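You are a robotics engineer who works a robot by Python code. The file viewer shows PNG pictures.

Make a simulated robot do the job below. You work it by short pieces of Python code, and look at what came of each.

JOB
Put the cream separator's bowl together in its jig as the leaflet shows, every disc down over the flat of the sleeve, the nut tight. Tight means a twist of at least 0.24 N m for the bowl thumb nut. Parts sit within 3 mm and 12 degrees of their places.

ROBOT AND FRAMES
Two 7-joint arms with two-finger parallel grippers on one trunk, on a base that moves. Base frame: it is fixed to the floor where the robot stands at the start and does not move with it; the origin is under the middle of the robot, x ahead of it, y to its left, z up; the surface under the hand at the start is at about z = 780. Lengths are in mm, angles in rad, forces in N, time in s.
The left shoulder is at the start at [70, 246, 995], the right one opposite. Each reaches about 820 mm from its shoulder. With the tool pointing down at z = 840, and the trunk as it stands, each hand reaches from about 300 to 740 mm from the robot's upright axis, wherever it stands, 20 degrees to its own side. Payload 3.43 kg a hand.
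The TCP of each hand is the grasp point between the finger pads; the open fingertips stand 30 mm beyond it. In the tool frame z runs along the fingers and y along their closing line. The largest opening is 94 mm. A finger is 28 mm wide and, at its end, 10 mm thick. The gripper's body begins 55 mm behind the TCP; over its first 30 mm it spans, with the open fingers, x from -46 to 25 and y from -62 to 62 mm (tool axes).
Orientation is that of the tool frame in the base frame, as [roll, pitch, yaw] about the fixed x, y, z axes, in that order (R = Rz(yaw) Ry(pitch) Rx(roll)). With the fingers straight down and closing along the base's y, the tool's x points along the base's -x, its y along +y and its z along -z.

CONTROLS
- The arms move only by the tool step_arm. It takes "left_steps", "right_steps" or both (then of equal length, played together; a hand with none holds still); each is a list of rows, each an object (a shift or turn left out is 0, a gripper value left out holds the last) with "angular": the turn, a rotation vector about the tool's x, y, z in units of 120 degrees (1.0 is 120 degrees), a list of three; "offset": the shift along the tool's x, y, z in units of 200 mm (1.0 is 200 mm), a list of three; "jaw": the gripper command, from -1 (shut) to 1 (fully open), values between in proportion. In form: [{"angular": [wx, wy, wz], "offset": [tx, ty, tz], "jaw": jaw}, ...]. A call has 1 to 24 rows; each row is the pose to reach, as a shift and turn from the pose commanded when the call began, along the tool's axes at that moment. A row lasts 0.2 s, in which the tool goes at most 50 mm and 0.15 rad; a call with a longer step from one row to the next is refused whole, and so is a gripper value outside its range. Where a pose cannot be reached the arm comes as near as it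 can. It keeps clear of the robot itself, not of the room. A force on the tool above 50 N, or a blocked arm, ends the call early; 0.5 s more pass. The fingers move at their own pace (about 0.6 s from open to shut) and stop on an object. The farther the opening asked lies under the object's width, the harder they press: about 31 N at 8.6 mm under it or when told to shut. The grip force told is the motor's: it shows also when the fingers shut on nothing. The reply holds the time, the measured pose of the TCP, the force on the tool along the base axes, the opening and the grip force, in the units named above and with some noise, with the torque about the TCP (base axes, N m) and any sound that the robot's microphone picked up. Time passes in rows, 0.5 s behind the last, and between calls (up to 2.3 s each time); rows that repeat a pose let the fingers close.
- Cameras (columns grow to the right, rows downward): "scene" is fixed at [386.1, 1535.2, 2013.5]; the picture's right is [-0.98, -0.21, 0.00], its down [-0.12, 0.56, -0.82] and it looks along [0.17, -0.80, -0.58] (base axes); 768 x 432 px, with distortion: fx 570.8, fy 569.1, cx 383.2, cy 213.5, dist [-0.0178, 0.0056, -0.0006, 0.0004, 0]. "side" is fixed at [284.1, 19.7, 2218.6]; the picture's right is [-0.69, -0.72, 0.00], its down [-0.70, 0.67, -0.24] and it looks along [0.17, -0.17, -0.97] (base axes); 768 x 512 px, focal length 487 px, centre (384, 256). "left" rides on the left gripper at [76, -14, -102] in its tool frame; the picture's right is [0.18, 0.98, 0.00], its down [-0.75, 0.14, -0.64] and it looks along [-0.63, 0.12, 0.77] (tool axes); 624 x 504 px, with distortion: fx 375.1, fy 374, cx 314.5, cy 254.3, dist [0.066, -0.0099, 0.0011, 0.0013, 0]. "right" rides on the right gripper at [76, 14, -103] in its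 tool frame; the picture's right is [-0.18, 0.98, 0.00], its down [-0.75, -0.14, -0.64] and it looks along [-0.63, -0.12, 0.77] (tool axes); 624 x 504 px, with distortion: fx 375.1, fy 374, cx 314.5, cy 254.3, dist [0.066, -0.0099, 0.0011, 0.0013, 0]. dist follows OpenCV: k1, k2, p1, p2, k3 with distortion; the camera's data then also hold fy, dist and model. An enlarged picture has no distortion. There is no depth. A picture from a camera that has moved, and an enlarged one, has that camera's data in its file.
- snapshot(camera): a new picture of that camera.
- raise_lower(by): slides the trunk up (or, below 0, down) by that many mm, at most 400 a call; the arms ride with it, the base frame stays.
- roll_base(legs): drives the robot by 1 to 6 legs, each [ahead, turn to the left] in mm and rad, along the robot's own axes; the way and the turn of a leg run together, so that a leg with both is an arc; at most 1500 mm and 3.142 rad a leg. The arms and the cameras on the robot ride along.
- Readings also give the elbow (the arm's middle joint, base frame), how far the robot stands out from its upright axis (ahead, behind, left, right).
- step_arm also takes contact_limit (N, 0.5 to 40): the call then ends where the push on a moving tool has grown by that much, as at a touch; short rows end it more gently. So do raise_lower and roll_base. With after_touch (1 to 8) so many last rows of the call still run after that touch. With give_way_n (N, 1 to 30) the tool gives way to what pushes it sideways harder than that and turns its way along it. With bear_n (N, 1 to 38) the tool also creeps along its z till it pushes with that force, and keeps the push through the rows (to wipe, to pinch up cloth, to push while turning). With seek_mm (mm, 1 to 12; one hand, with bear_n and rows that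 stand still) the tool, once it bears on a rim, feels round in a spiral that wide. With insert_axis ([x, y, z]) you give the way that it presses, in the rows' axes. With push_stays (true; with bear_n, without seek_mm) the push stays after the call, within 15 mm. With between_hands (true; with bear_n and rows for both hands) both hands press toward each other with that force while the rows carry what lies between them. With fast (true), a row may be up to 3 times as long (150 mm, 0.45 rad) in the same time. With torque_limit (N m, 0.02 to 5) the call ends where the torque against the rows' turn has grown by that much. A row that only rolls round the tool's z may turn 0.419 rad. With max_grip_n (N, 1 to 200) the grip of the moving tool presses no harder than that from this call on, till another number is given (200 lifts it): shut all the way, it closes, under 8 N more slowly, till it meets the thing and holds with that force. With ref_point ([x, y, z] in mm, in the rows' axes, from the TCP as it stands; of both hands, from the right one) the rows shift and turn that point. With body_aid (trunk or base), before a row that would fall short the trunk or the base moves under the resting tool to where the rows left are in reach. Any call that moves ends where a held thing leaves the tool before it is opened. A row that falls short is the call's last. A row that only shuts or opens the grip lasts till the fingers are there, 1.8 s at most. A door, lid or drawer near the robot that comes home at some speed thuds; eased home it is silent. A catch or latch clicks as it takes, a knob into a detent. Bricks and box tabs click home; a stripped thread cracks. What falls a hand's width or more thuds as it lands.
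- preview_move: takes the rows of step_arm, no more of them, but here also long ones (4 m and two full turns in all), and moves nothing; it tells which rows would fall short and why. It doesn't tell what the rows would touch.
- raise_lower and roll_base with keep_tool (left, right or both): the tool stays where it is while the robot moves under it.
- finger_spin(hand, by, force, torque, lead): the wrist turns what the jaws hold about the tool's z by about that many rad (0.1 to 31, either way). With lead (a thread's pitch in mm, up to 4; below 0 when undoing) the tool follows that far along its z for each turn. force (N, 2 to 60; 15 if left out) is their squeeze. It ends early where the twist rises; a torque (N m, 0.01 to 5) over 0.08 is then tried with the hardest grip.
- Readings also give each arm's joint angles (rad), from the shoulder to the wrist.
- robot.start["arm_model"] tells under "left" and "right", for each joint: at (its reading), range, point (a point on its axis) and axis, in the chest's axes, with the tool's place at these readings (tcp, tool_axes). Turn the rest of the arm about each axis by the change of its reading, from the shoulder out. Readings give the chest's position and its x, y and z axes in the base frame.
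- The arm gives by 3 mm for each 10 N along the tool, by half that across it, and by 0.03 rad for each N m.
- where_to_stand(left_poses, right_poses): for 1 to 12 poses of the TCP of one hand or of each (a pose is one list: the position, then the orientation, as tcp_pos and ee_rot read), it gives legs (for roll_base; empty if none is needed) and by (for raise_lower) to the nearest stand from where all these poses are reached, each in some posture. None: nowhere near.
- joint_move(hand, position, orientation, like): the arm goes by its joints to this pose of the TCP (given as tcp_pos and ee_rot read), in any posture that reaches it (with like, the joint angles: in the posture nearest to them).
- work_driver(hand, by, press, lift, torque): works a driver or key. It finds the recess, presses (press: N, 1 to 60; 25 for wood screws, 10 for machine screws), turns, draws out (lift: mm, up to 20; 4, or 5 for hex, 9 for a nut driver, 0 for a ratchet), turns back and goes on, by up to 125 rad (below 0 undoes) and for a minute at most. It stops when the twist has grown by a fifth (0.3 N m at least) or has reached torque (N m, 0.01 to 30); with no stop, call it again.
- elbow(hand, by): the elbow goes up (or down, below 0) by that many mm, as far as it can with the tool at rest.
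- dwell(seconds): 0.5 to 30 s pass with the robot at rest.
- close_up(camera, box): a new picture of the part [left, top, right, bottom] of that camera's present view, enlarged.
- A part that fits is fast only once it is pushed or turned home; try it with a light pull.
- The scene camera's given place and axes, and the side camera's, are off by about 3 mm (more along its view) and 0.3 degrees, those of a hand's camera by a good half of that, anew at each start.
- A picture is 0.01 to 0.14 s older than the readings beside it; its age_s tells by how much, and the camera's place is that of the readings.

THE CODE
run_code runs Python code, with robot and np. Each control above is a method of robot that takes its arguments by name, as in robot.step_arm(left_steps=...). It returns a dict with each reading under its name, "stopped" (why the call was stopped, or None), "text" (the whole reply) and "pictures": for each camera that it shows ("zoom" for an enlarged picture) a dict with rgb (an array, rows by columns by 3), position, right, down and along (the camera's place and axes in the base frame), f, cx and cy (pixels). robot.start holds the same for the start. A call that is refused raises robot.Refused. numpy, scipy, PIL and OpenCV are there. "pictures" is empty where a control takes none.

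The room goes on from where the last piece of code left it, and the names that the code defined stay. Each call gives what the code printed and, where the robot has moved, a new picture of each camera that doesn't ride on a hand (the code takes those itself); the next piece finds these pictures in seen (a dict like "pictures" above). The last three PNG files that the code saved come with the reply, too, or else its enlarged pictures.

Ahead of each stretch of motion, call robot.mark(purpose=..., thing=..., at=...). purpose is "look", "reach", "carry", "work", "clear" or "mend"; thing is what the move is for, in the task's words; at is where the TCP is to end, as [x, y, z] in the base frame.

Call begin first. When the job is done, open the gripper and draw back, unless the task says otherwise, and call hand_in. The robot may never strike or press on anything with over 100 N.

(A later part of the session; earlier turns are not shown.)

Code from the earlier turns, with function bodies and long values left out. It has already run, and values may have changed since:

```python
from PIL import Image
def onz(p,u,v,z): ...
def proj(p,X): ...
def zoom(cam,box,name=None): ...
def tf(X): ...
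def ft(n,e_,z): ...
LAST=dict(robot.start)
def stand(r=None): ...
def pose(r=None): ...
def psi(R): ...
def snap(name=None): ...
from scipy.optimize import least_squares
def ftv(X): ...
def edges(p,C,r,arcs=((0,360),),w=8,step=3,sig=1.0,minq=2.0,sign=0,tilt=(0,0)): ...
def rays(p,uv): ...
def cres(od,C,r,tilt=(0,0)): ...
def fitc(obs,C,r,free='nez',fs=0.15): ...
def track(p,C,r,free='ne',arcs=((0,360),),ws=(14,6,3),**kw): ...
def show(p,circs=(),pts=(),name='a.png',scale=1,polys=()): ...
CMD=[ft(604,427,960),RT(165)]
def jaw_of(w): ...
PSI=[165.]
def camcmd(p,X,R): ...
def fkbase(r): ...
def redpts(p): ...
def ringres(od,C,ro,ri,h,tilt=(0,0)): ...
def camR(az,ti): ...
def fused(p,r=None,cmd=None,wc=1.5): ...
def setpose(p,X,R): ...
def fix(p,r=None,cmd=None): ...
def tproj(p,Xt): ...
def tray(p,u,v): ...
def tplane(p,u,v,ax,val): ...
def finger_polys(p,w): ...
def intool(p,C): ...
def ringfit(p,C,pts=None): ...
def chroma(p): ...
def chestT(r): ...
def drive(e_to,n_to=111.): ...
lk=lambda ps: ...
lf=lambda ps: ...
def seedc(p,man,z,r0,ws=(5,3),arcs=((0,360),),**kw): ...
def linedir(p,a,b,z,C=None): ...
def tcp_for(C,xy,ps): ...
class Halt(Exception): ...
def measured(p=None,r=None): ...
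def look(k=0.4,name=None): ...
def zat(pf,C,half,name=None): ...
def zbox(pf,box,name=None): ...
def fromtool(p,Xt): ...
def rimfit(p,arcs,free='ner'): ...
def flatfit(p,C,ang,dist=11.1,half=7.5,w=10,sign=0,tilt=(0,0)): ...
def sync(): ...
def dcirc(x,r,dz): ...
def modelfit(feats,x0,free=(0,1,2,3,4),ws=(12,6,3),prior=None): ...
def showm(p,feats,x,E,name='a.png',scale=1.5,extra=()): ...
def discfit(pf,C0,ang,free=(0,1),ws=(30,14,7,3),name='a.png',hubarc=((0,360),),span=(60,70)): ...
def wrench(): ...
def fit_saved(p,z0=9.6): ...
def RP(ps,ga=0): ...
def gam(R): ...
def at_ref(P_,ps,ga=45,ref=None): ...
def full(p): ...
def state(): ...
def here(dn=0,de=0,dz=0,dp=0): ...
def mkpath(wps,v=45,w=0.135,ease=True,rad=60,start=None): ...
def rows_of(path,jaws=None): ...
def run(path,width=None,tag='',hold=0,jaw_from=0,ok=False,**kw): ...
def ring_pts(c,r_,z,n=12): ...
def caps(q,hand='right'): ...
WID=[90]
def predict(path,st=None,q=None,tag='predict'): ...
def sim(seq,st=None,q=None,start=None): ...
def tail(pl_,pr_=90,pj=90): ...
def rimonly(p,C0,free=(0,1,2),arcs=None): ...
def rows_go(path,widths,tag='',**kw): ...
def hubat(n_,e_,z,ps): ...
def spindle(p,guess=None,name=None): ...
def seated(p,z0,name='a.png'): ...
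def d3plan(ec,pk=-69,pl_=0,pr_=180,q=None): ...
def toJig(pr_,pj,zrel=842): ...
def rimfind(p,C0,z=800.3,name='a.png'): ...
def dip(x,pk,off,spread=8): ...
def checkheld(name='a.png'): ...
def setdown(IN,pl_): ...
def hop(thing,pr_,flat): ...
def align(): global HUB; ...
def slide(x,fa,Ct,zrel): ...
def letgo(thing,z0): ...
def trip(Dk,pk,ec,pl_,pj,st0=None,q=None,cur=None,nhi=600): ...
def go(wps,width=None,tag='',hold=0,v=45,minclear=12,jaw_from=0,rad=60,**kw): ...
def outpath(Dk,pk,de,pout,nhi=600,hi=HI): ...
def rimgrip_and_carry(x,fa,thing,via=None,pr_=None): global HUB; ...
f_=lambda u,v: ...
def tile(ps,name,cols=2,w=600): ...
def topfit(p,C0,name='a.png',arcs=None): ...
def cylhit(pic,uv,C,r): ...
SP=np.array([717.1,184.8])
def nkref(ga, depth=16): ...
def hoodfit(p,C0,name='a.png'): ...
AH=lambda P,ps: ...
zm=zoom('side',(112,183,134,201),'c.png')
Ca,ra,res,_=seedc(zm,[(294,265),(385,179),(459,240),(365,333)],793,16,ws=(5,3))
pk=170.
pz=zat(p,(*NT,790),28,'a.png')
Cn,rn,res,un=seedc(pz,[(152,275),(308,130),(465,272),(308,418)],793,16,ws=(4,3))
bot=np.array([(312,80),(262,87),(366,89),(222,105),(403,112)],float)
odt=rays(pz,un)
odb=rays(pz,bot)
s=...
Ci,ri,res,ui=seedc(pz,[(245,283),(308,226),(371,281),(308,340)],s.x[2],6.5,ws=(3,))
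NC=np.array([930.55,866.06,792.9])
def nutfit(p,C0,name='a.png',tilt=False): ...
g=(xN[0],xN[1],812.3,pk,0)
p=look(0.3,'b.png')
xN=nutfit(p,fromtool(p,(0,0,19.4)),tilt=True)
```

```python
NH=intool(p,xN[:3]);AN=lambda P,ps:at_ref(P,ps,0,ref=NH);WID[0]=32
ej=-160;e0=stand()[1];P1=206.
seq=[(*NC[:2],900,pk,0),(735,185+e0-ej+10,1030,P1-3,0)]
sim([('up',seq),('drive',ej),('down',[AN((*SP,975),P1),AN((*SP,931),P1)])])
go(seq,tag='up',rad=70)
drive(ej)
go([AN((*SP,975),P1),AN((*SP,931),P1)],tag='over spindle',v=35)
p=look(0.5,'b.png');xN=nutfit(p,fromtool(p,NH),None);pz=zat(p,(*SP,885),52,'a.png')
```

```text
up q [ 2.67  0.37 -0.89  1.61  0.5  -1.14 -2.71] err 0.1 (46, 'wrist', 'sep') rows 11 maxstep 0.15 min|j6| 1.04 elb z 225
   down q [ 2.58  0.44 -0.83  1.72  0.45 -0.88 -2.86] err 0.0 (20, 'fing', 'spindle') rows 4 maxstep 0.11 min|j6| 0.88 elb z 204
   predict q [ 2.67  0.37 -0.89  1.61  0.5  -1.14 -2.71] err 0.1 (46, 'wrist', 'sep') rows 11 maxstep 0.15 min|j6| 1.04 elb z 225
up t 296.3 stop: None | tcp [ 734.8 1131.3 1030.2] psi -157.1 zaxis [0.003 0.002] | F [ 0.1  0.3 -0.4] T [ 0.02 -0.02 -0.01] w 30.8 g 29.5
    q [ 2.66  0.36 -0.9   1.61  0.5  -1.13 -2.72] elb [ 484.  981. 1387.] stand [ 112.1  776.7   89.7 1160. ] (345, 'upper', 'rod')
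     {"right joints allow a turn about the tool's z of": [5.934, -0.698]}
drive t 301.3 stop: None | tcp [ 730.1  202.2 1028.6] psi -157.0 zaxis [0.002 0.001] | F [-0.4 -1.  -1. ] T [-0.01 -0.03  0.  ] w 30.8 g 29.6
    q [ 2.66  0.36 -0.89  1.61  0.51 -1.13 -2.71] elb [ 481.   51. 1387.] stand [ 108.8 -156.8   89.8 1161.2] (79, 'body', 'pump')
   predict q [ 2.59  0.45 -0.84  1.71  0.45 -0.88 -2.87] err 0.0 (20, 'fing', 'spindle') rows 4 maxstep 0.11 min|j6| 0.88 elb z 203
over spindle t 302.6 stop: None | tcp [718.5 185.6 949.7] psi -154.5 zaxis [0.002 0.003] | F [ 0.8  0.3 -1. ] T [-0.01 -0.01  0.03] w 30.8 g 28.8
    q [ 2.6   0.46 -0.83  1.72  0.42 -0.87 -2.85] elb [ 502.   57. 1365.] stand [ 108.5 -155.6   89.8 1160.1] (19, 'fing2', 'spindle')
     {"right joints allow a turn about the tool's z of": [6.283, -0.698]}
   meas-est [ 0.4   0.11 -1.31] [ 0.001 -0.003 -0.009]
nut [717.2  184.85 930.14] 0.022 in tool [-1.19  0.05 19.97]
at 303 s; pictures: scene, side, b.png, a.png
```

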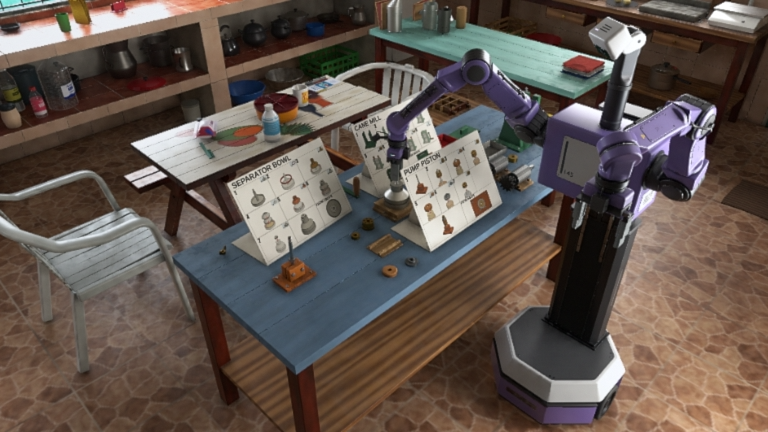

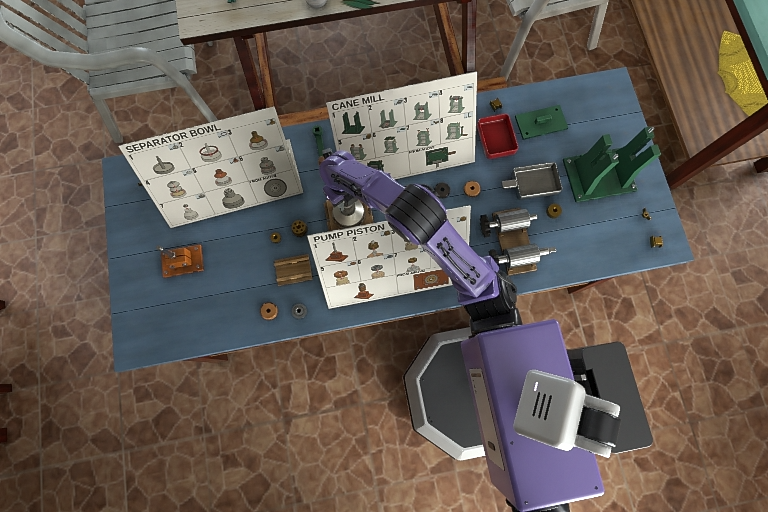

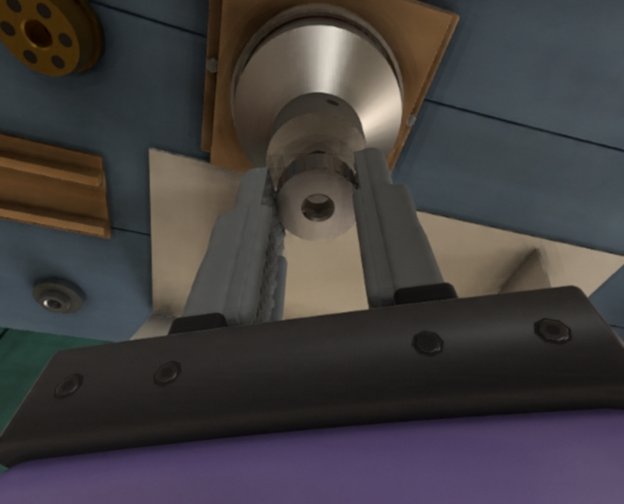

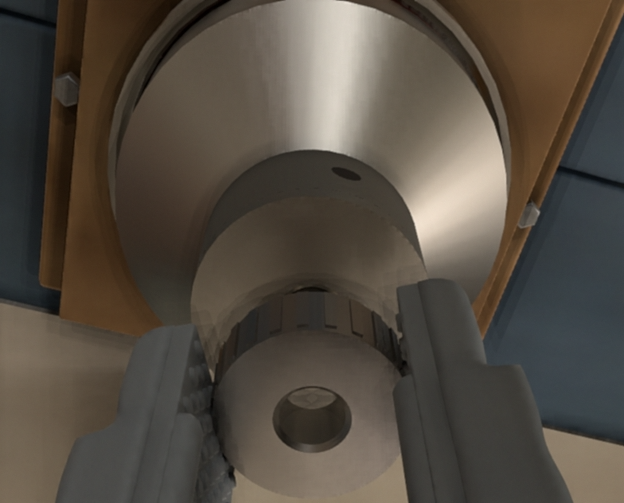

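```python
c=psi(p['tool'][1]);pw=zat(p,(*SP,862),55);ph=zat(p,(*SP,893),30)
fe=[(ph,22.9,0,((c+95,c+265),),0),(pw,45.45,-50.3,((c+75,c+285),),0)]
xh,res,E=modelfit(fe[1:],(*SP,895.7),free=(0,1),ws=(10,6,3));print(xh,res)
xh,res,E=modelfit(fe,xh,free=(0,1,2),ws=(6,4,3));print(xh,res)
xh2,res,E=modelfit(fe,xh,free=(0,1,2,3,4),ws=(3,));print(xh2,res)
xh3,res,_=modelfit(fe[:1],xh,free=(0,1,2),ws=(3,));print('neck only',xh3,res)
a_=showm(ph,fe[:1],xh2,E[:1],None,1);b_=showm(pw,fe,xh2,E,None,1);H=min(len(a_),len(b_));Image.fromarray(np.hstack([a_[:H],b_[:H]])).save('a.png')
zs=zoom('scene',(386,172,406,194),'b.png')
print(xN)
```

```text
[717.748 184.933 895.7     0.      0.   ] 0.06
[717.823 184.947 896.27    0.      0.   ] 0.038
[718.162 185.086 896.273  -0.007  -0.003] 0.038
neck only [718.279 185.134 896.137   0.      0.   ] 0.007
[717.201 184.852 930.144   0.      0.   ]
at 303 s; pictures: a.png, b.png
```

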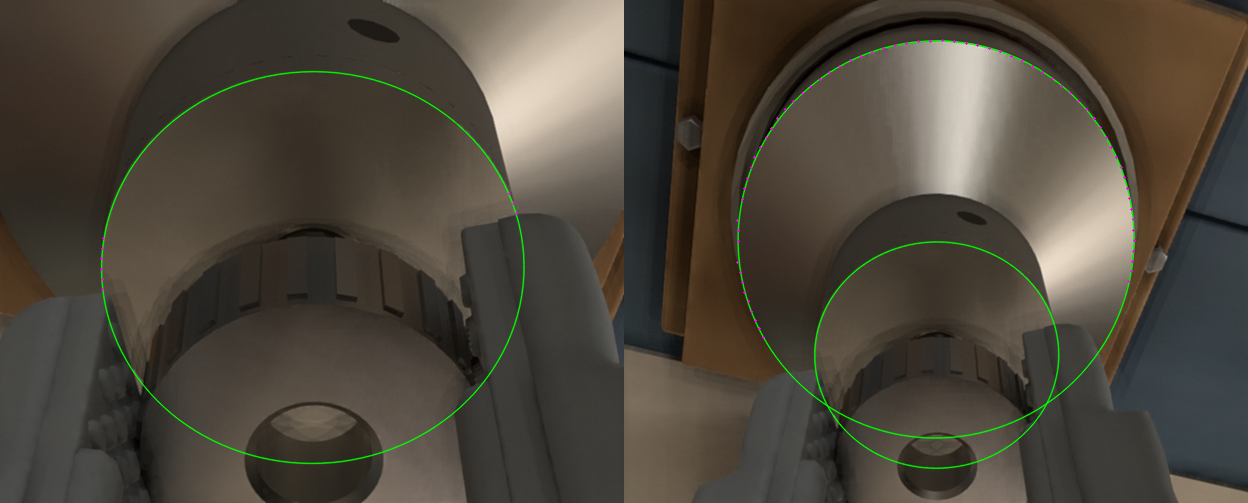

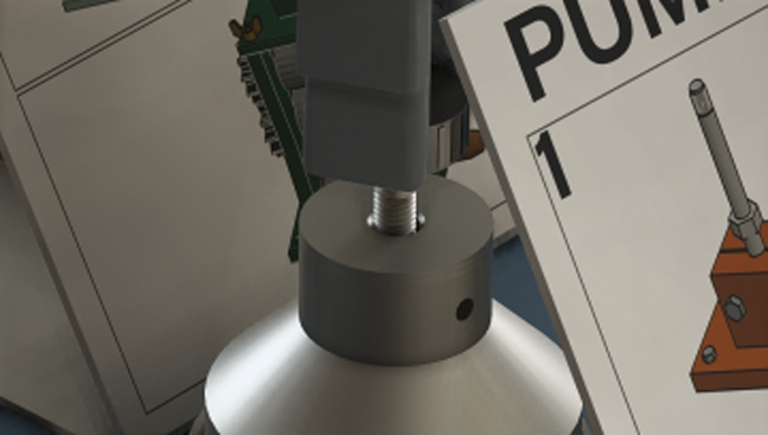

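```python
u_=edges(ph,xh2[:3],22.9,((c+95,c+265),),5,minq=0.5);Cq,rq,res,n_=fitc([(ph,u_)],xh2[:3],22.9,'nez');print(Cq,res,n_)
Cq2,rq,res,n_=fitc([(ph,u_)],(*xh2[:2],896.0),22.9,'ne');print(Cq2,res,n_)
g_=ph['rgb'].astype(float);g_=np.clip((g_-50)*3.2,0,255);pp=dict(ph);pp['rgb']=g_.astype(np.uint8);show(pp,[],[u_],'a.png',scale=1.3)
zt=zoom('scene',(393,180,400,186),'b.png')
a=proj(zt,np.array([ft(718,185,896),ft(718,185,906)]));print(a,np.linalg.norm(a[1]-a[0])/10)
```

```text
[718.43  185.164 896.336] 0.021 55
[718.325 185.148 896.   ] 0.017 55
[[442.503 181.324]
 [443.233 145.247]] 3.6084759700149194
at 303 s; pictures: a.png, b.png
```

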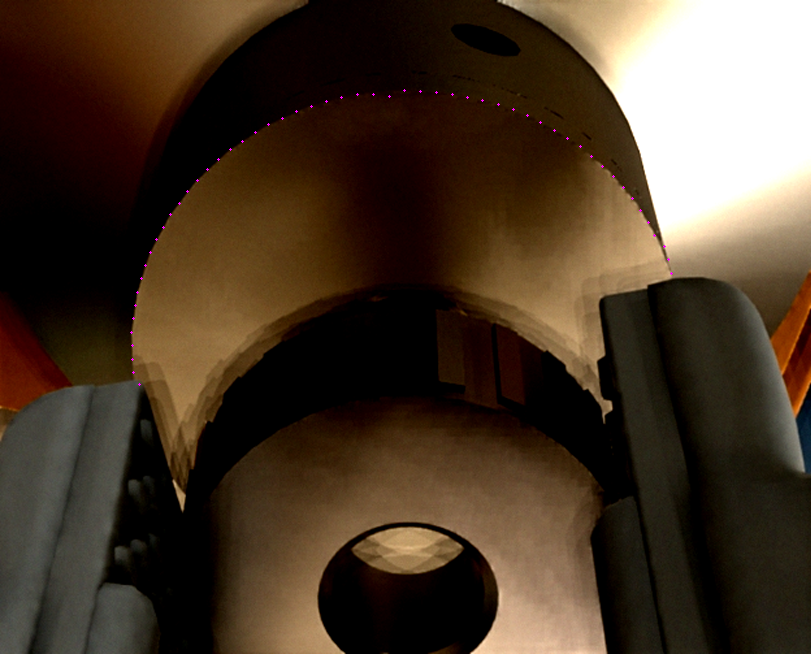

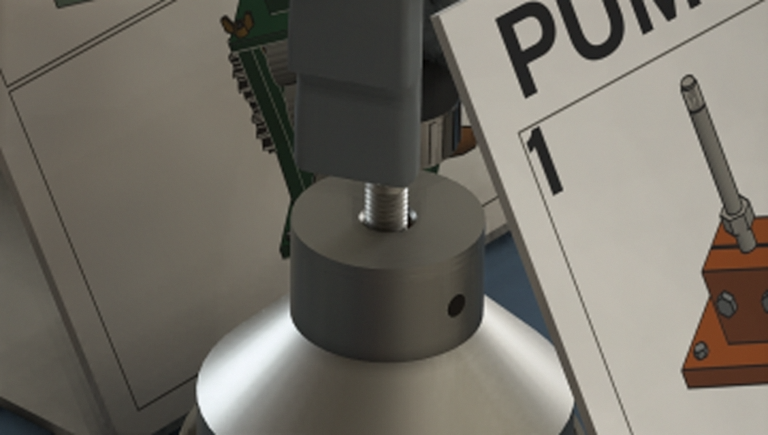

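```python
pr=zt['rgb'].astype(float).mean(2)[186:228,392:402].mean(1);pr=pr-np.polyval(np.polyfit(np.arange(len(pr)),pr,2),np.arange(len(pr)))
per=np.linspace(3,12,200);amp=[abs(np.sum(pr*np.exp(2j*np.pi*np.arange(len(pr))/T))) for T in per];print('pitch',per[np.argmax(amp)]/3.608)
AX=np.array([718.65,185.55]);NH=intool(p,xN[:3]);ps=PSI[0]
r=go([AN((*AX,924),ps),AN((*AX,914),ps)],tag='set on',v=2.5,rad=2,contact_limit=3,minclear=0)
print('nut top',tf(CMD[0]+CMD[1]@NH),'measured',tf(pose()[0]+pose()[1]@NH))
p=snap('b.png');ph=zoom('right',(255,120,380,250),'a.png');zs=zoom('scene',(386,172,406,194),'c.png')
```

```text
pitch 2.761869213027443
   predict q [ 2.57  0.49 -0.82  1.7   0.41 -0.84 -2.86] err 0.0 (9, 'fing', 'spindle') rows 9 maxstep 0.01 min|j6| 0.84 elb z 196
set on t 304.9 stop: None | tcp [718.9 187.5 934.6] psi -154.5 zaxis [0.002 0.003] | F [-0.1 -0.6 -0.9] T [-0.06 -0.   -0.01] w 30.8 g 29.4
    q [ 2.6   0.51 -0.8   1.7   0.34 -0.84 -2.81] elb [ 516.   57. 1359.] stand [ 107.8 -156.3   89.8 1159.9] (9, 'fing2', 'spindle')
     {"right joints allow a turn about the tool's z of": [6.283, -0.698]}
nut top [718.65 185.55 914.  ] measured [717.921 186.96  914.626]
at 305 s; pictures: scene, side, b.png, a.png, c.png
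```

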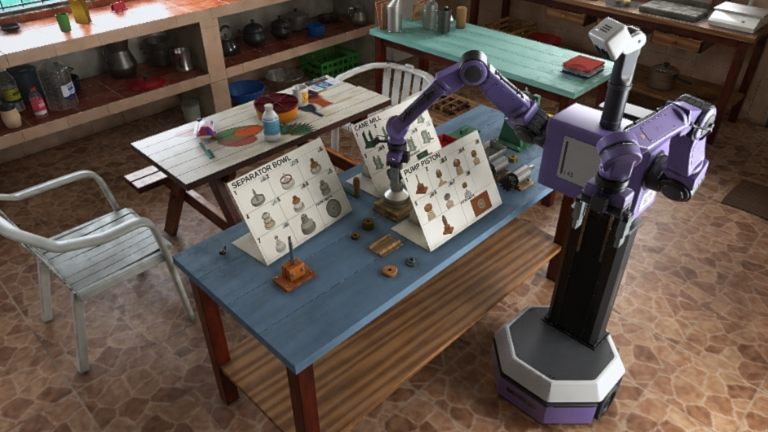

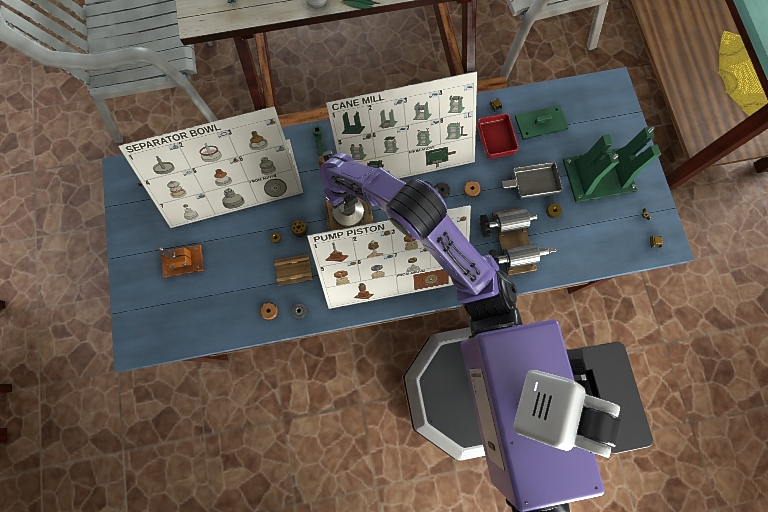

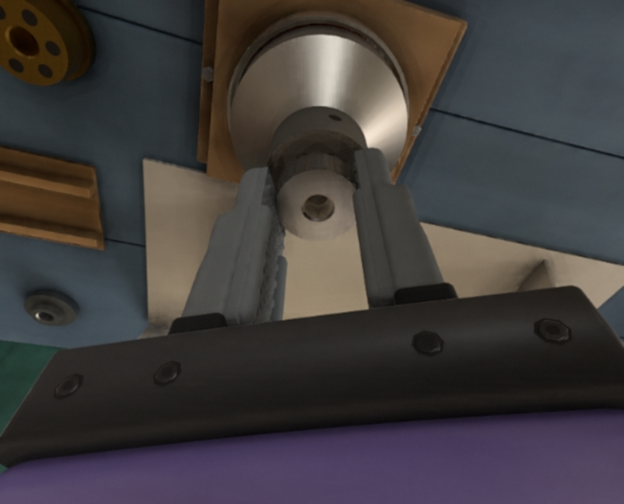

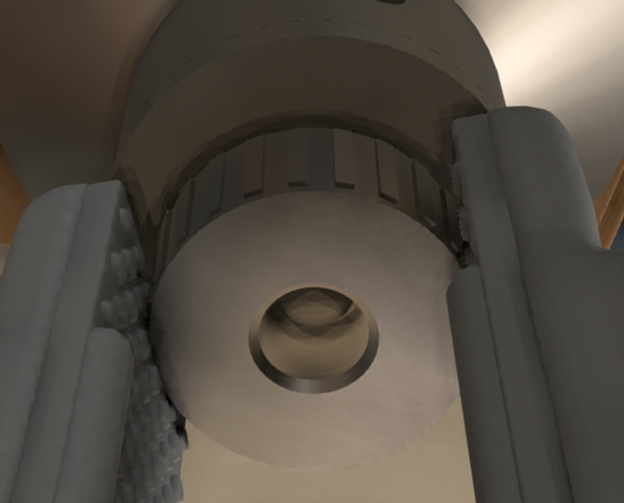

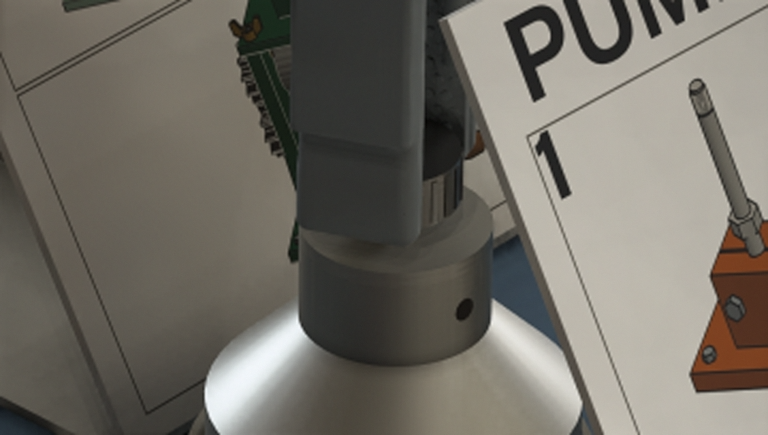

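```python
r=go([AN((*AX,907.5),ps)],tag='set on',v=1.5,contact_limit=3,minclear=-10)
print('nut top',tf(CMD[0]+CMD[1]@NH),'measured',tf(pose()[0]+pose()[1]@NH))
def nuthood(p,name='a.png',zg=None):
    c=psi(p['tool'][1]);C0=fromtool(p,NH)
    if zg is not None: C0=np.array([*AX,zg])
    xn=nutfit(p,C0,None)
    pw=zat(p,(*AX,862),55);ph=zat(p,(*AX,900),28)
    fe=[(pw,45.45,-50.3,((c+80,c+280),),0)]
    xs_,res,E=modelfit(fe,(*AX,896),free=(0,1),ws=(10,6));xs_,res,E=modelfit(fe,xs_,free=(0,1,2),ws=(4,3))
    Cq=np.array([xs_[0]+0.5,xs_[1]+0.2,xs_[2]])
    for w in (8,4):
        u_=edges(ph,Cq,22.9,((c+115,c+245),),w,minq=0.5);Cq,rq,res2,n_=fitc([(ph,u_)],Cq,22.9,'ne')
    print('skirt',xs_[:3].round(2),res,'neck',Cq.round(2),res2,'| nut top over hood',round(xn[2]-xs_[2],2),'offset',(xn[:2]-Cq[:2]).round(2))
    show(ph,[(Cq,22.9),(xn[:3],16.01)],[u_],name,scale=1.3);return xn,xs_,Cq
p=snap();p['raw']={k_:p[k_] for k_ in ('position','right','down','along')};p=setpose(p,*measured(p));xn,xs_,Cq=nuthood(p)
zs=zoom('scene',(386,172,406,194),'c.png')
```

```text
predict q [ 2.59  0.53 -0.8   1.7   0.34 -0.82 -2.82] err 0.0 (7, 'fing', 'spindle') rows 6 maxstep 0.01 min|j6| 0.82 elb z 193
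set on t 306.0 stop: stopped in row 3 (right hand): the force on the tool changed by as much as was asked; the commanded pose now lies on the row's line, as far along as the tool got | tcp [718.9 186.2 933.9] psi -154.5 zaxis [0.002 0.003] | F [ 0.1  0.3 -0.3] T [-0.01 -0.01 -0.03] w 30.8 g 28.7
    q [ 2.6   0.51 -0.8   1.7   0.34 -0.83 -2.81] elb [ 514.   57. 1357.] stand [ 107.6 -156.3   89.8 1159.9] (8, 'fing2', 'spindle')
     {"right joints allow a turn about the tool's z of": [6.283, -0.698], 'stopped in row 3 (right hand)': "the force on the tool changed by as much as was asked; the commanded pose now lies on the row's line, as far along as the tool got"}
nut top [718.65  185.55  913.812] measured [717.879 185.74  913.926]
nut [718.07 185.56 913.76] 0.016 in tool [-1.1   0.06 19.98]
skirt [717.87 185.26 896.07] 0.03 neck [718.47 185.39 896.07] 0.031 | nut top over hood 17.69 offset [-0.41  0.17]
at 306 s; pictures: scene, side, a.png, c.png
```

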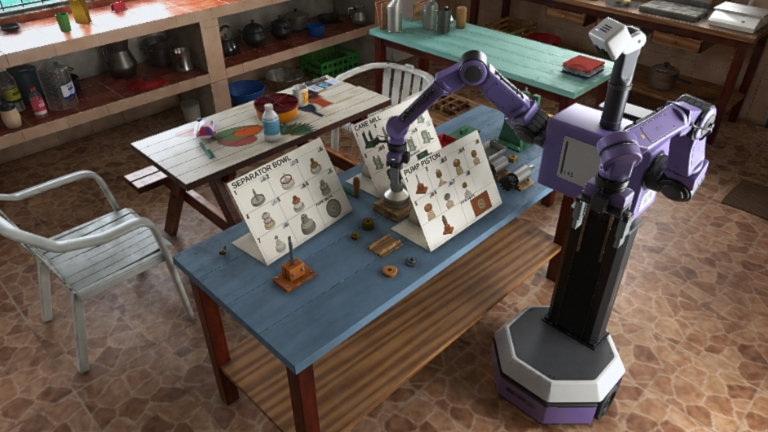

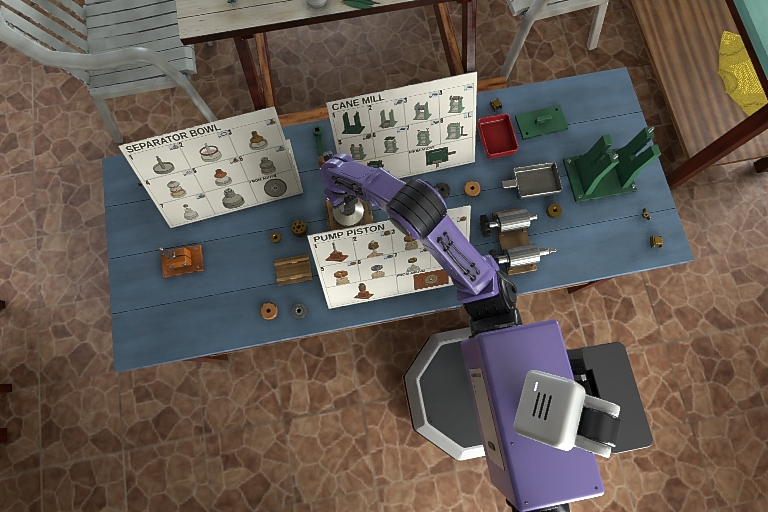

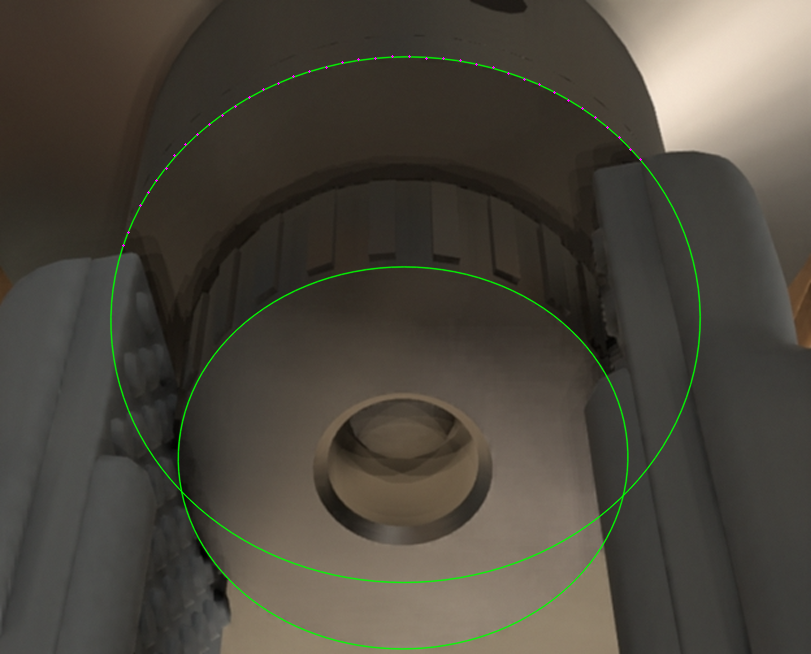

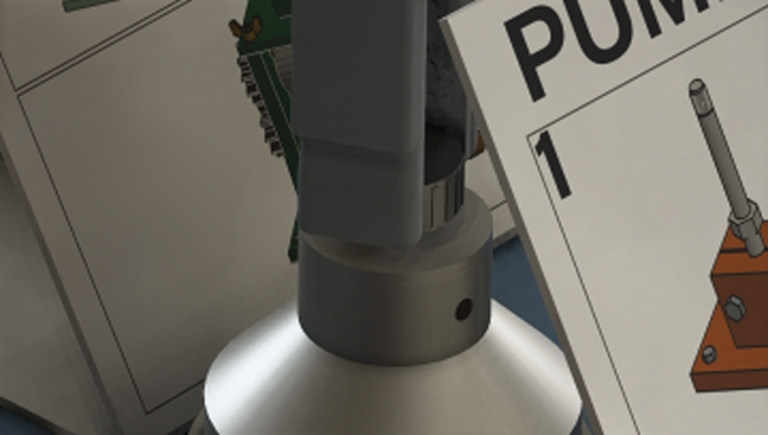

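```python
robot.mark(purpose='work',thing='bowl thumb nut',at=ft(*AX,929).round().tolist())
NH=intool(p,xn[:3]);z0=tf(CMD[0]+CMD[1]@NH)[2];A0=tf(CMD[0]+CMD[1]@NH)[:2];print(A0,z0)
N=21;path=[AN((*A0,z0-min(1,(i+1)/3)*0.9-0.75*(i+1)/N),ps-(ps-48)*(i+1)/N) for i in range(N)]
predict(np.array([full(q_) for q_ in path]))
r=run(path,tag='first turn',torque_limit=0.18,ok=True)
def peek(name='a.png'):
    p=snap();p['raw']={k_:p[k_] for k_ in ('position','right','down','along')};return setpose(p,*measured(p))
p=peek();xn,xs_,Cq=nuthood(p);snap('b.png');print(r['text'][-400:])
```

```text
[718.744 185.579] 913.8071454050878
   predict q [ 2.24  0.24 -1.    1.71  1.12 -1.04 -0.47] err 0.0 (7, 'fing2', 'spindle') rows 21 maxstep 0.12 min|j6| 0.84 elb z 157
first turn t 310.7 stop: None | tcp [716.1 185.4 932.2] psi 48.3 zaxis [-0.    -0.003] | F [-2.1 -1.4  0. ] T [-0.01 -0.01  0.03] w 30.8 g 28.7
    q [ 2.24  0.24 -0.99  1.71  1.11 -1.03 -0.47] elb [ 449.  136. 1318.] stand [ 109.1 -156.    89.8 1160.7] (8, 'fing2', 'spindle')
     {"right joints allow a turn about the tool's z of": [3.491, -3.491]}
nut [717.08 186.31 912.6 ] 0.012 in tool [-1.08  0.07 19.94]
skirt [716.75 185.91 895.46] 0.031 neck [717.38 185.68 895.46] 0.101 | nut top over hood 17.13 offset [-0.3   0.63]
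 0.243, -0.99, 1.712, 1.107, -1.035, -0.468]
right_elbow: [451.0, -130.6, 1317.6]
right joints allow a turn about the tool's z of: [3.491, -3.491]
trunk travel left (down, up): [-740.0, 100.0]
robot x, y, heading: [1.7, -190.7, 0.99]
stands out: [612.0, 272.0, 309.0, 661.0]
chest position: [6.4, -190.3, 1160.7]
chest axes: [[0.5478, 0.8366, 0.0002], [-0.8366, 0.5478, -0.0003], [-0.0004, 0.0, 1.0]]
at 311 s; pictures: scene, side, a.png, b.png
```

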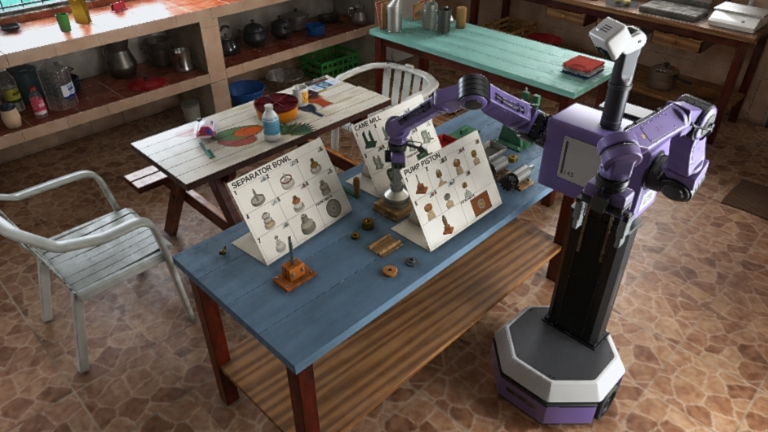

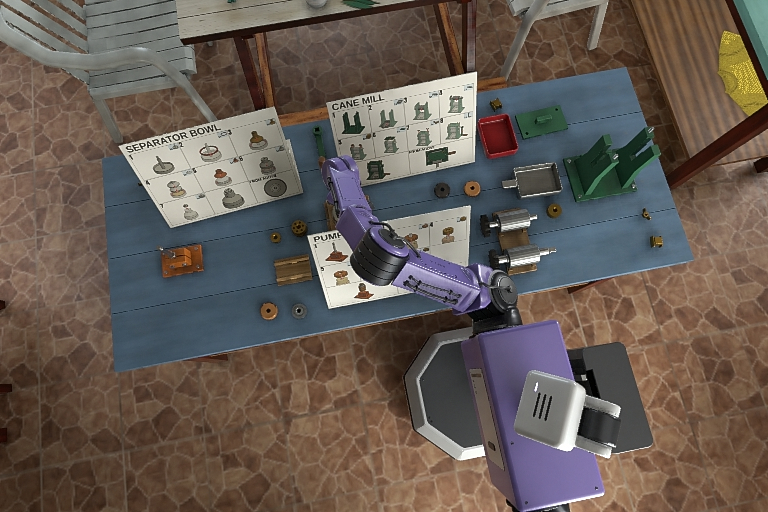

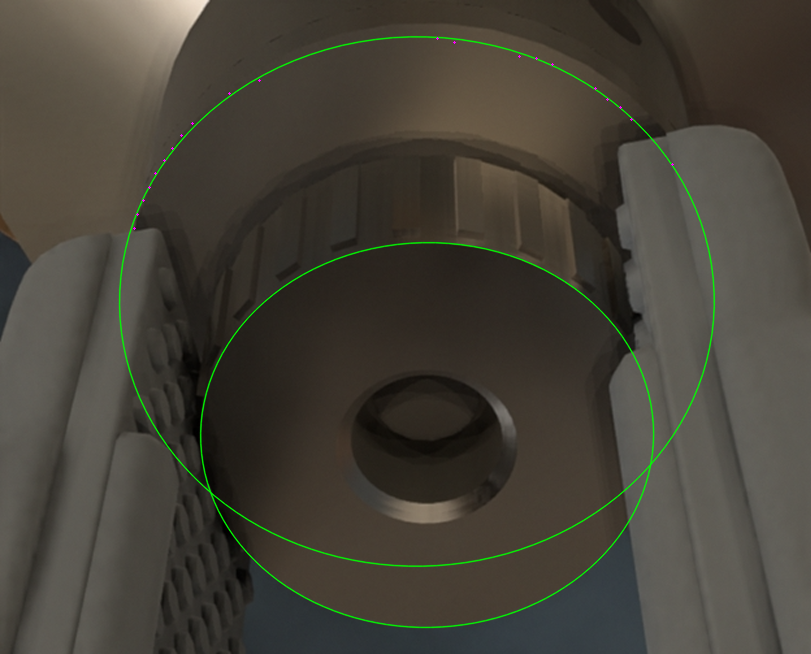

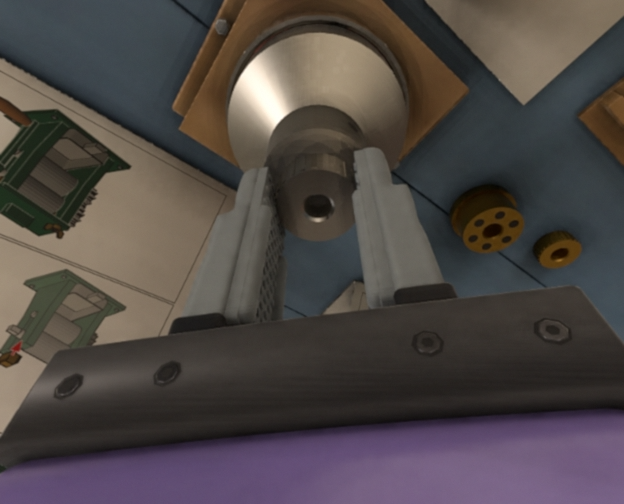

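```python
AXC=np.array([718.5,185.45]);ZT=[932.9];PA,PB=206.,47.
def ease(n):
    s=np.ones(n);s[0]=0.6;s[-1]=0.45;s[-2]=0.85;return np.cumsum(s)/s.sum()
def regrip(w=27.5,to=None):
    to=PA if to is None else to;p0=PSI[0];h=np.r_[state()[:4],0.];g=np.array([*AXC,ZT[0],p0,0.])
    n=int(np.ceil(abs(to-p0)/23.5+1.1));turn=[g+[0,0,0,(to-p0)*s,0] for s in ease(max(n,3))]
    path=[h,g]+turn+[turn[-1]]*2
    return rows_go(path,[42]*(len(path)-1)+[w],'regrip')
def stroke(to=None,lim=0.12,step=23.5):
    to=PB if to is None else to;p0=PSI[0];g=np.array([*AXC,ZT[0],p0,0.])
    n=int(np.ceil(abs(to-p0)/step+1.1));r=run([g+[0,0,0,(to-p0)*s,0] for s in ease(max(n,3))],tag='turn',torque_limit=lim,ok=True)
    ZT[0]-=1.5*(p0-PSI[0])/360;return r
regrip()
r=stroke()
p=peek();xn,xs_,Cq=nuthood(p)
```

```text
regrip t 314.3 stop: None | tcp [717.8 186.  933.1] psi -153.7 zaxis [0.006 0.001] | F [ 0.8  0.9 -0.2] T [-0.05  0.03  0.01] w 30.6 g 9.0
    q [ 2.6   0.51 -0.8   1.71  0.33 -0.82 -2.82] elb [ 513.   55. 1360.] stand [ 109.5 -155.9   89.8 1160.3] (8, 'fing2', 'spindle')
     {'left_mean force': [0.06, 0.06, -0.26], 'right_mean force': [-0.16, -0.25, 0.0], "right joints allow a turn about the tool's z of": [6.283, -0.698]}
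turn t 316.4 stop: None | tcp [717.8 186.  932.7] psi 47.3 zaxis [-0.001  0.005] | F [-2.7 -1.3  0. ] T [-0.01  0.    0.04] w 30.6 g 10.1
    q [ 2.24  0.24 -1.    1.71  1.13 -1.04 -0.46] elb [ 448.  140. 1316.] stand [ 108.  -155.8   89.8 1158.2] (7, 'fing', 'spindle')
     {"right joints allow a turn about the tool's z of": [3.491, -3.491]}
nut [717.31 185.96 912.1 ] 0.013 in tool [ 0.5   0.08 19.7 ]
skirt [717.   185.55 895.66] 0.031 neck [717.64 185.22 895.66] 0.075 | nut top over hood 16.43 offset [-0.33  0.73]
at 316 s; pictures: scene, side, a.png
```

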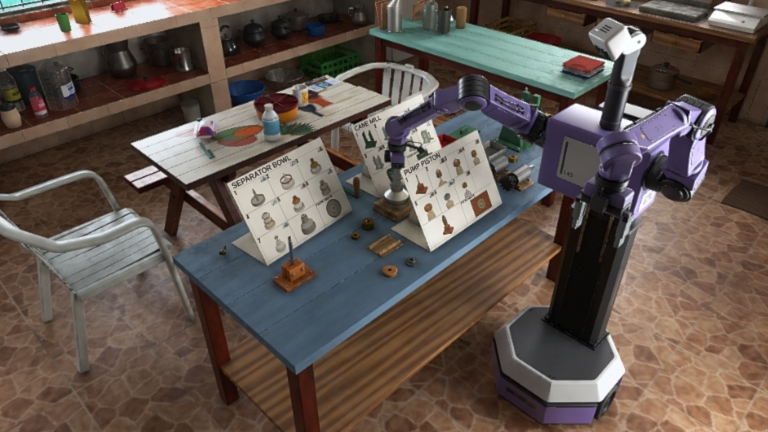

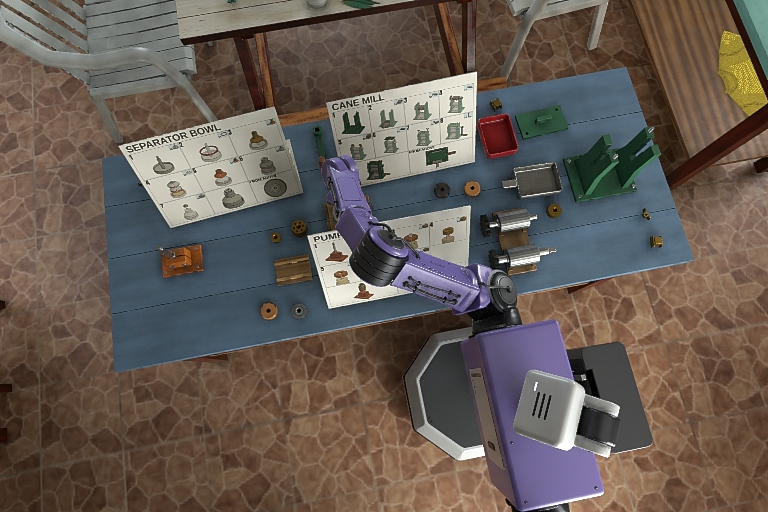

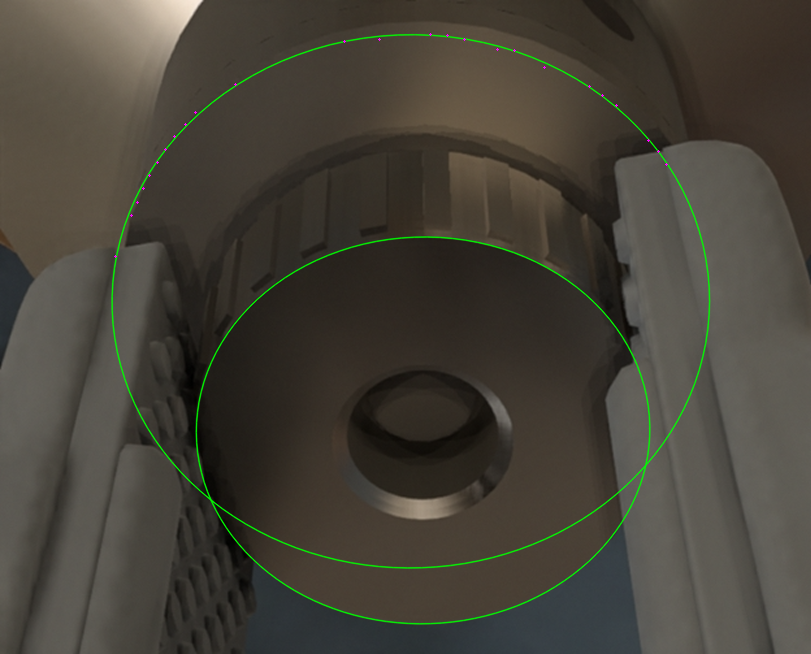

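```python
AXC=np.array([718.25,185.35])
for k in range(4):
    regrip();r=stroke()
    p=peek();xn,xs_,Cq=nuthood(p)
    if r['stopped'] or xn[2]-xs_[2]<13.4: break
```

```text
regrip t 319.8 stop: None | tcp [718.1 186.1 932.8] psi -154.0 zaxis [0.004 0.007] | F [2.  1.1 0.4] T [ 0.01 -0.03 -0.05] w 31.0 g 12.5
    q [ 2.6   0.51 -0.8   1.71  0.34 -0.82 -2.82] elb [ 514.   54. 1355.] stand [ 108.1 -155.5   89.8 1158.7] (7, 'fing2', 'spindle')
     {'left_mean force': [0.04, 0.06, -0.2], 'right_mean force': [0.3, 0.22, -0.13], "right joints allow a turn about the tool's z of": [6.283, -0.698]}
turn t 322.0 stop: None | tcp [717.9 186.5 931. ] psi 47.3 zaxis [0.002 0.006] | F [ 0.5  0.3 -0.8] T [-0.   -0.01  0.02] w 30.6 g 10.6
    q [ 2.24  0.24 -0.99  1.71  1.12 -1.03 -0.46] elb [ 447.  140. 1321.] stand [ 108.3 -156.    89.8 1161.2] (8, 'fing', 'spindle')
     {"right joints allow a turn about the tool's z of": [3.491, -3.491]}
nut [717.27 185.51 912.12] 0.012 in tool [ 1.19  0.08 19.74]
skirt [717.02 185.15 896.24] 0.035 neck [718.08 185.12 896.24] 0.136 | nut top over hood 15.87 offset [-0.8   0.39]
regrip t 325.4 stop: None | tcp [717.8 186.  931.1] psi -153.9 zaxis [-0.002  0.004] | F [-0.3 -0.6  1.2] T [0.   0.   0.03] w 31.5 g 13.1
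    q [ 2.59  0.51 -0.8   1.71  0.35 -0.82 -2.83] elb [ 517.   55. 1356.] stand [ 108.8 -155.4   89.8 1159.9] (7, 'fing2', 'spindle')
     {'left_mean force': [-0.02, -0.07, -0.08], 'right_mean force': [-0.45, 0.28, 0.2], "right joints allow a turn about the tool's z of": [6.283, -0.698]}
turn t 327.6 stop: None | tcp [717.5 185.7 930.7] psi 47.0 zaxis [0.003 0.005] | F [-0.2  0.2 -0.1] T [-0.02  0.03  0.03] w 30.5 g 10.6
    q [ 2.24  0.24 -0.99  1.71  1.11 -1.03 -0.46] elb [ 449.  138. 1319.] stand [ 108.8 -155.4   89.8 1159.6] (8, 'fing', 'spindle')
     {"right joints allow a turn about the tool's z of": [3.491, -3.491]}
nut [717.35 185.52 910.86] 0.012 in tool [ 0.24  0.08 20.19]
skirt [717.14 185.21 895.61] 0.029 neck [717.53 185.01 895.61] 0.128 | nut top over hood 15.25 offset [-0.19  0.51]
regrip t 331.0 stop: None | tcp [717.5 186.6 930.4] psi -153.8 zaxis [ 0.002 -0.001] | F [0.9 1.7 0.2] T [-0.   -0.05 -0.01] w 31.2 g 13.0
    q [ 2.6   0.51 -0.8   1.71  0.34 -0.82 -2.83] elb [ 512.   55. 1354.] stand [ 108.1 -155.4   89.8 1159.3] (6, 'fing2', 'spindle')
     {'left_mean force': [-0.07, -0.15, -0.16], 'right_mean force': [0.44, 0.43, -0.19], "right joints allow a turn about the tool's z of": [6.283, -0.698]}
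turn t 333.3 stop: None | tcp [717.3 186.7 930.3] psi 47.2 zaxis [0.002 0.002] | F [-1.3 -0.4 -0.6] T [-0.02  0.01  0.05] w 30.9 g 8.8
    q [ 2.24  0.24 -0.99  1.71  1.12 -1.03 -0.46] elb [ 449.  139. 1315.] stand [ 107.9 -155.9   89.8 1159.3] (7, 'fing', 'spindle')
     {"right joints allow a turn about the tool's z of": [3.491, -3.491]}
nut [717.09 186.25 910.94] 0.012 in tool [ 0.8   0.07 19.9 ]
skirt [716.87 185.88 896.35] 0.027 neck [717.4  185.59 896.35] 0.113 | nut top over hood 14.59 offset [-0.31  0.66]
regrip t 337.4 stop: None | tcp [717.4 186.  930. ] psi -154.0 zaxis [-0.001 -0.003] | F [-0.6 -0.2 -1.5] T [-0.04 -0.05  0.02] w 31.0 g 12.1
    q [ 2.59  0.52 -0.8   1.71  0.34 -0.82 -2.82] elb [ 517.   58. 1352.] stand [ 108.7 -156.7   89.8 1161.2] (7, 'fing', 'spindle')
     {'left_mean force': [0.26, 0.04, -0.03], 'right_mean force': [0.19, 0.22, 0.14], "right joints allow a turn about the tool's z of": [6.283, -0.698]}
turn t 339.6 stop: None | tcp [717.4 186.1 930.2] psi 47.2 zaxis [-0.003  0.001] | F [-0.9 -0.8 -0.5] T [-0.05 -0.02 -0.01] w 30.7 g 10.1
    q [ 2.24  0.25 -0.99  1.71  1.12 -1.03 -0.46] elb [ 449.  141. 1316.] stand [ 108.7 -156.8   89.8 1161. ] (7, 'fing2', 'spindle')
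     {"right joints allow a turn about the tool's z of": [3.491, -3.491]}
nut [716.69 185.14 910.2 ] 0.012 in tool [ 0.84  0.07 20.17]
skirt [716.37 184.7  896.31] 0.033 neck [717.37 184.66 896.31] 0.12 | nut top over hood 13.89 offset [-0.68  0.48]
at 340 s; pictures: scene, side, a.png
```

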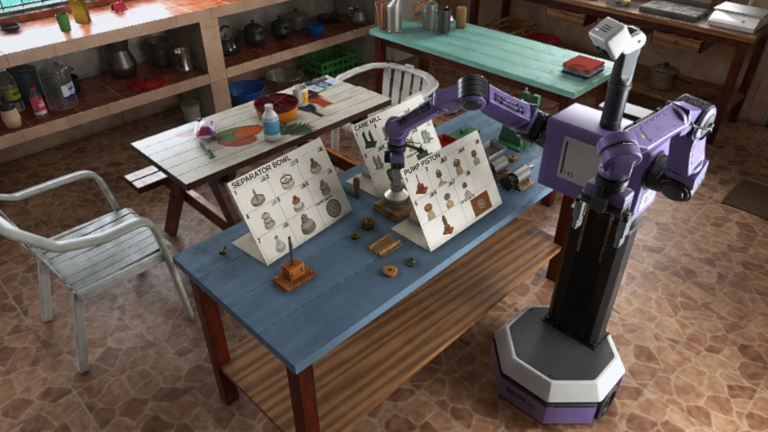

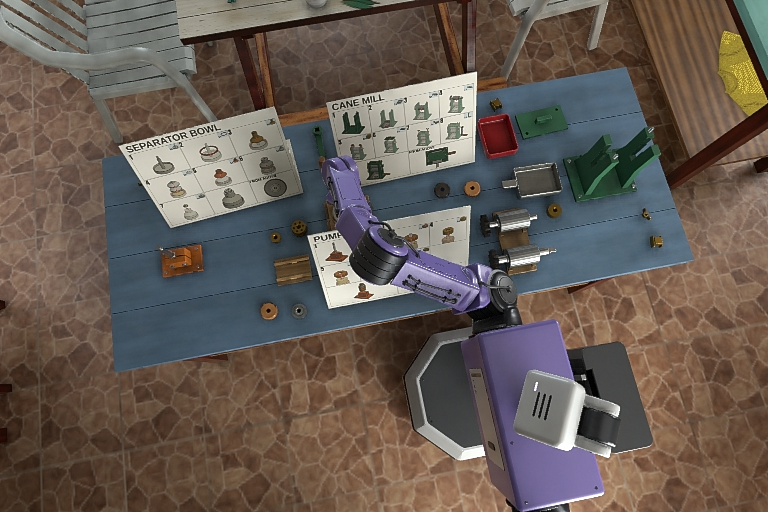

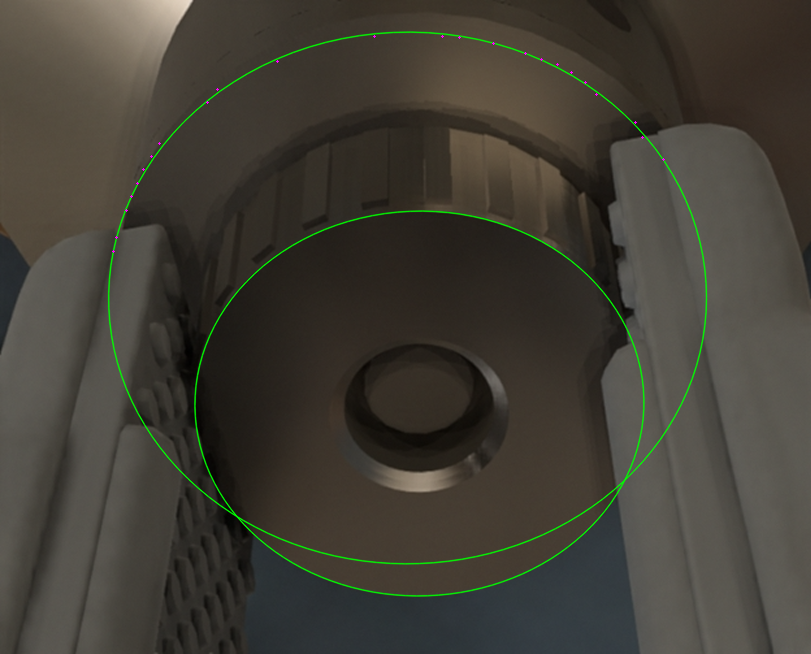

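```python
hprev=xn[2]-xs_[2]
for k in range(3):
    regrip(w=26);r=stroke(lim=0.12,step=16)
    p=peek();xn,xs_,Cq=nuthood(p);h_=xn[2]-xs_[2]
    if r['stopped'] or hprev-h_<0.4 or r['right_ft_torque'][2]>0.1: break
    hprev=h_
```

```text
regrip t 343.4 stop: None | tcp [717.7 186.2 930.1] psi -153.9 zaxis [-0.001 -0.003] | F [-0.2 -0.4  0.1] T [0.01 0.01 0.  ] w 31.5 g 17.3
    q [ 2.6   0.52 -0.79  1.7   0.32 -0.82 -2.81] elb [ 517.   54. 1354.] stand [ 108.4 -156.8   89.8 1160.9] (7, 'fing2', 'spindle')
     {'left_mean force': [-0.13, 0.16, 0.07], 'right_mean force': [-0.62, 0.25, 0.12], "right joints allow a turn about the tool's z of": [6.283, -0.698]}
turn t 346.4 stop: None | tcp [717.1 185.8 929.5] psi 46.9 zaxis [0.    0.003] | F [-0.7 -0.8 -0.6] T [-0.01  0.02  0.05] w 31.4 g 16.7
    q [ 2.24  0.24 -0.99  1.71  1.12 -1.03 -0.46] elb [ 453.  138. 1317.] stand [ 107.5 -155.8   89.8 1159.3] (6, 'fing', 'spindle')
     {"right joints allow a turn about the tool's z of": [3.491, -3.491]}
nut [716.95 185.55 909.69] 0.012 in tool [ 0.37  0.08 20.12]
skirt [716.67 185.16 896.41] 0.028 neck [717.19 184.87 896.41] 0.105 | nut top over hood 13.29 offset [-0.25  0.68]
regrip t 349.8 stop: None | tcp [718.8 186.6 928.5] psi -153.7 zaxis [-0.002 -0.001] | F [1.1 2.4 0.3] T [ 0.01 -0.01  0.  ] w 31.6 g 18.6
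    q [ 2.59  0.52 -0.8   1.7   0.34 -0.82 -2.83] elb [ 514.   56. 1356.] stand [ 107.8 -155.3   89.8 1161.4] (6, 'fing2', 'spindle')
     {'left_mean force': [0.17, -0.06, 0.14], 'right_mean force': [0.57, 0.46, -0.15], "right joints allow a turn about the tool's z of": [6.283, -0.698]}
turn t 352.9 stop: None | tcp [716.9 185.3 927.9] psi 47.1 zaxis [0.001 0.002] | F [-1.5 -0.5  0.7] T [-0.03 -0.03 -0.03] w 31.6 g 18.6
    q [ 2.25  0.25 -0.98  1.71  1.09 -1.01 -0.45] elb [ 454.  138. 1318.] stand [ 108.2 -154.8   89.8 1159.2] (6, 'fing', 'spindle')
     {"right joints allow a turn about the tool's z of": [3.491, -3.491]}
nut [716.94 185.44 908.2 ] 0.012 in tool [ 0.03  0.07 19.36]
skirt [716.72 185.03 895.55] 0.03 neck [717.36 184.68 895.55] 0.139 | nut top over hood 12.65 offset [-0.43  0.76]
regrip t 356.3 stop: None | tcp [718.2 187.6 928.7] psi -153.9 zaxis [-0.001  0.001] | F [-0.4  0.4  0.8] T [0. 0. 0.] w 30.8 g 15.1
    q [ 2.59  0.52 -0.79  1.7   0.33 -0.82 -2.82] elb [ 519.   57. 1353.] stand [ 108.  -154.9   89.8 1159.3] (5, 'fing2', 'spindle')
     {'left_mean force': [-0.09, 0.1, -0.09], 'right_mean force': [-0.2, -0.09, 0.29], "right joints allow a turn about the tool's z of": [6.283, -0.698]}
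turn t 359.2 stop: None | tcp [716.5 185.9 927.2] psi 47.1 zaxis [-0.002  0.003] | F [-1.3 -0.7 -0.4] T [-0.03 -0.06  0.03] w 30.7 g 14.9
    q [ 2.24  0.25 -0.98  1.71  1.11 -1.02 -0.46] elb [ 450.  136. 1317.] stand [ 108.  -155.9   89.8 1160.2] (6, 'fing', 'spindle')
     {"right joints allow a turn about the tool's z of": [3.491, -3.491]}
nut [716.61 185.29 908.25] 0.012 in tool [ 0.14  0.07 19.59]
skirt [716.31 184.89 896.28] 0.032 neck [716.78 184.47 896.28] 0.13 | nut top over hood 11.97 offset [-0.16  0.82]
at 359 s; pictures: scene, side, a.png
```

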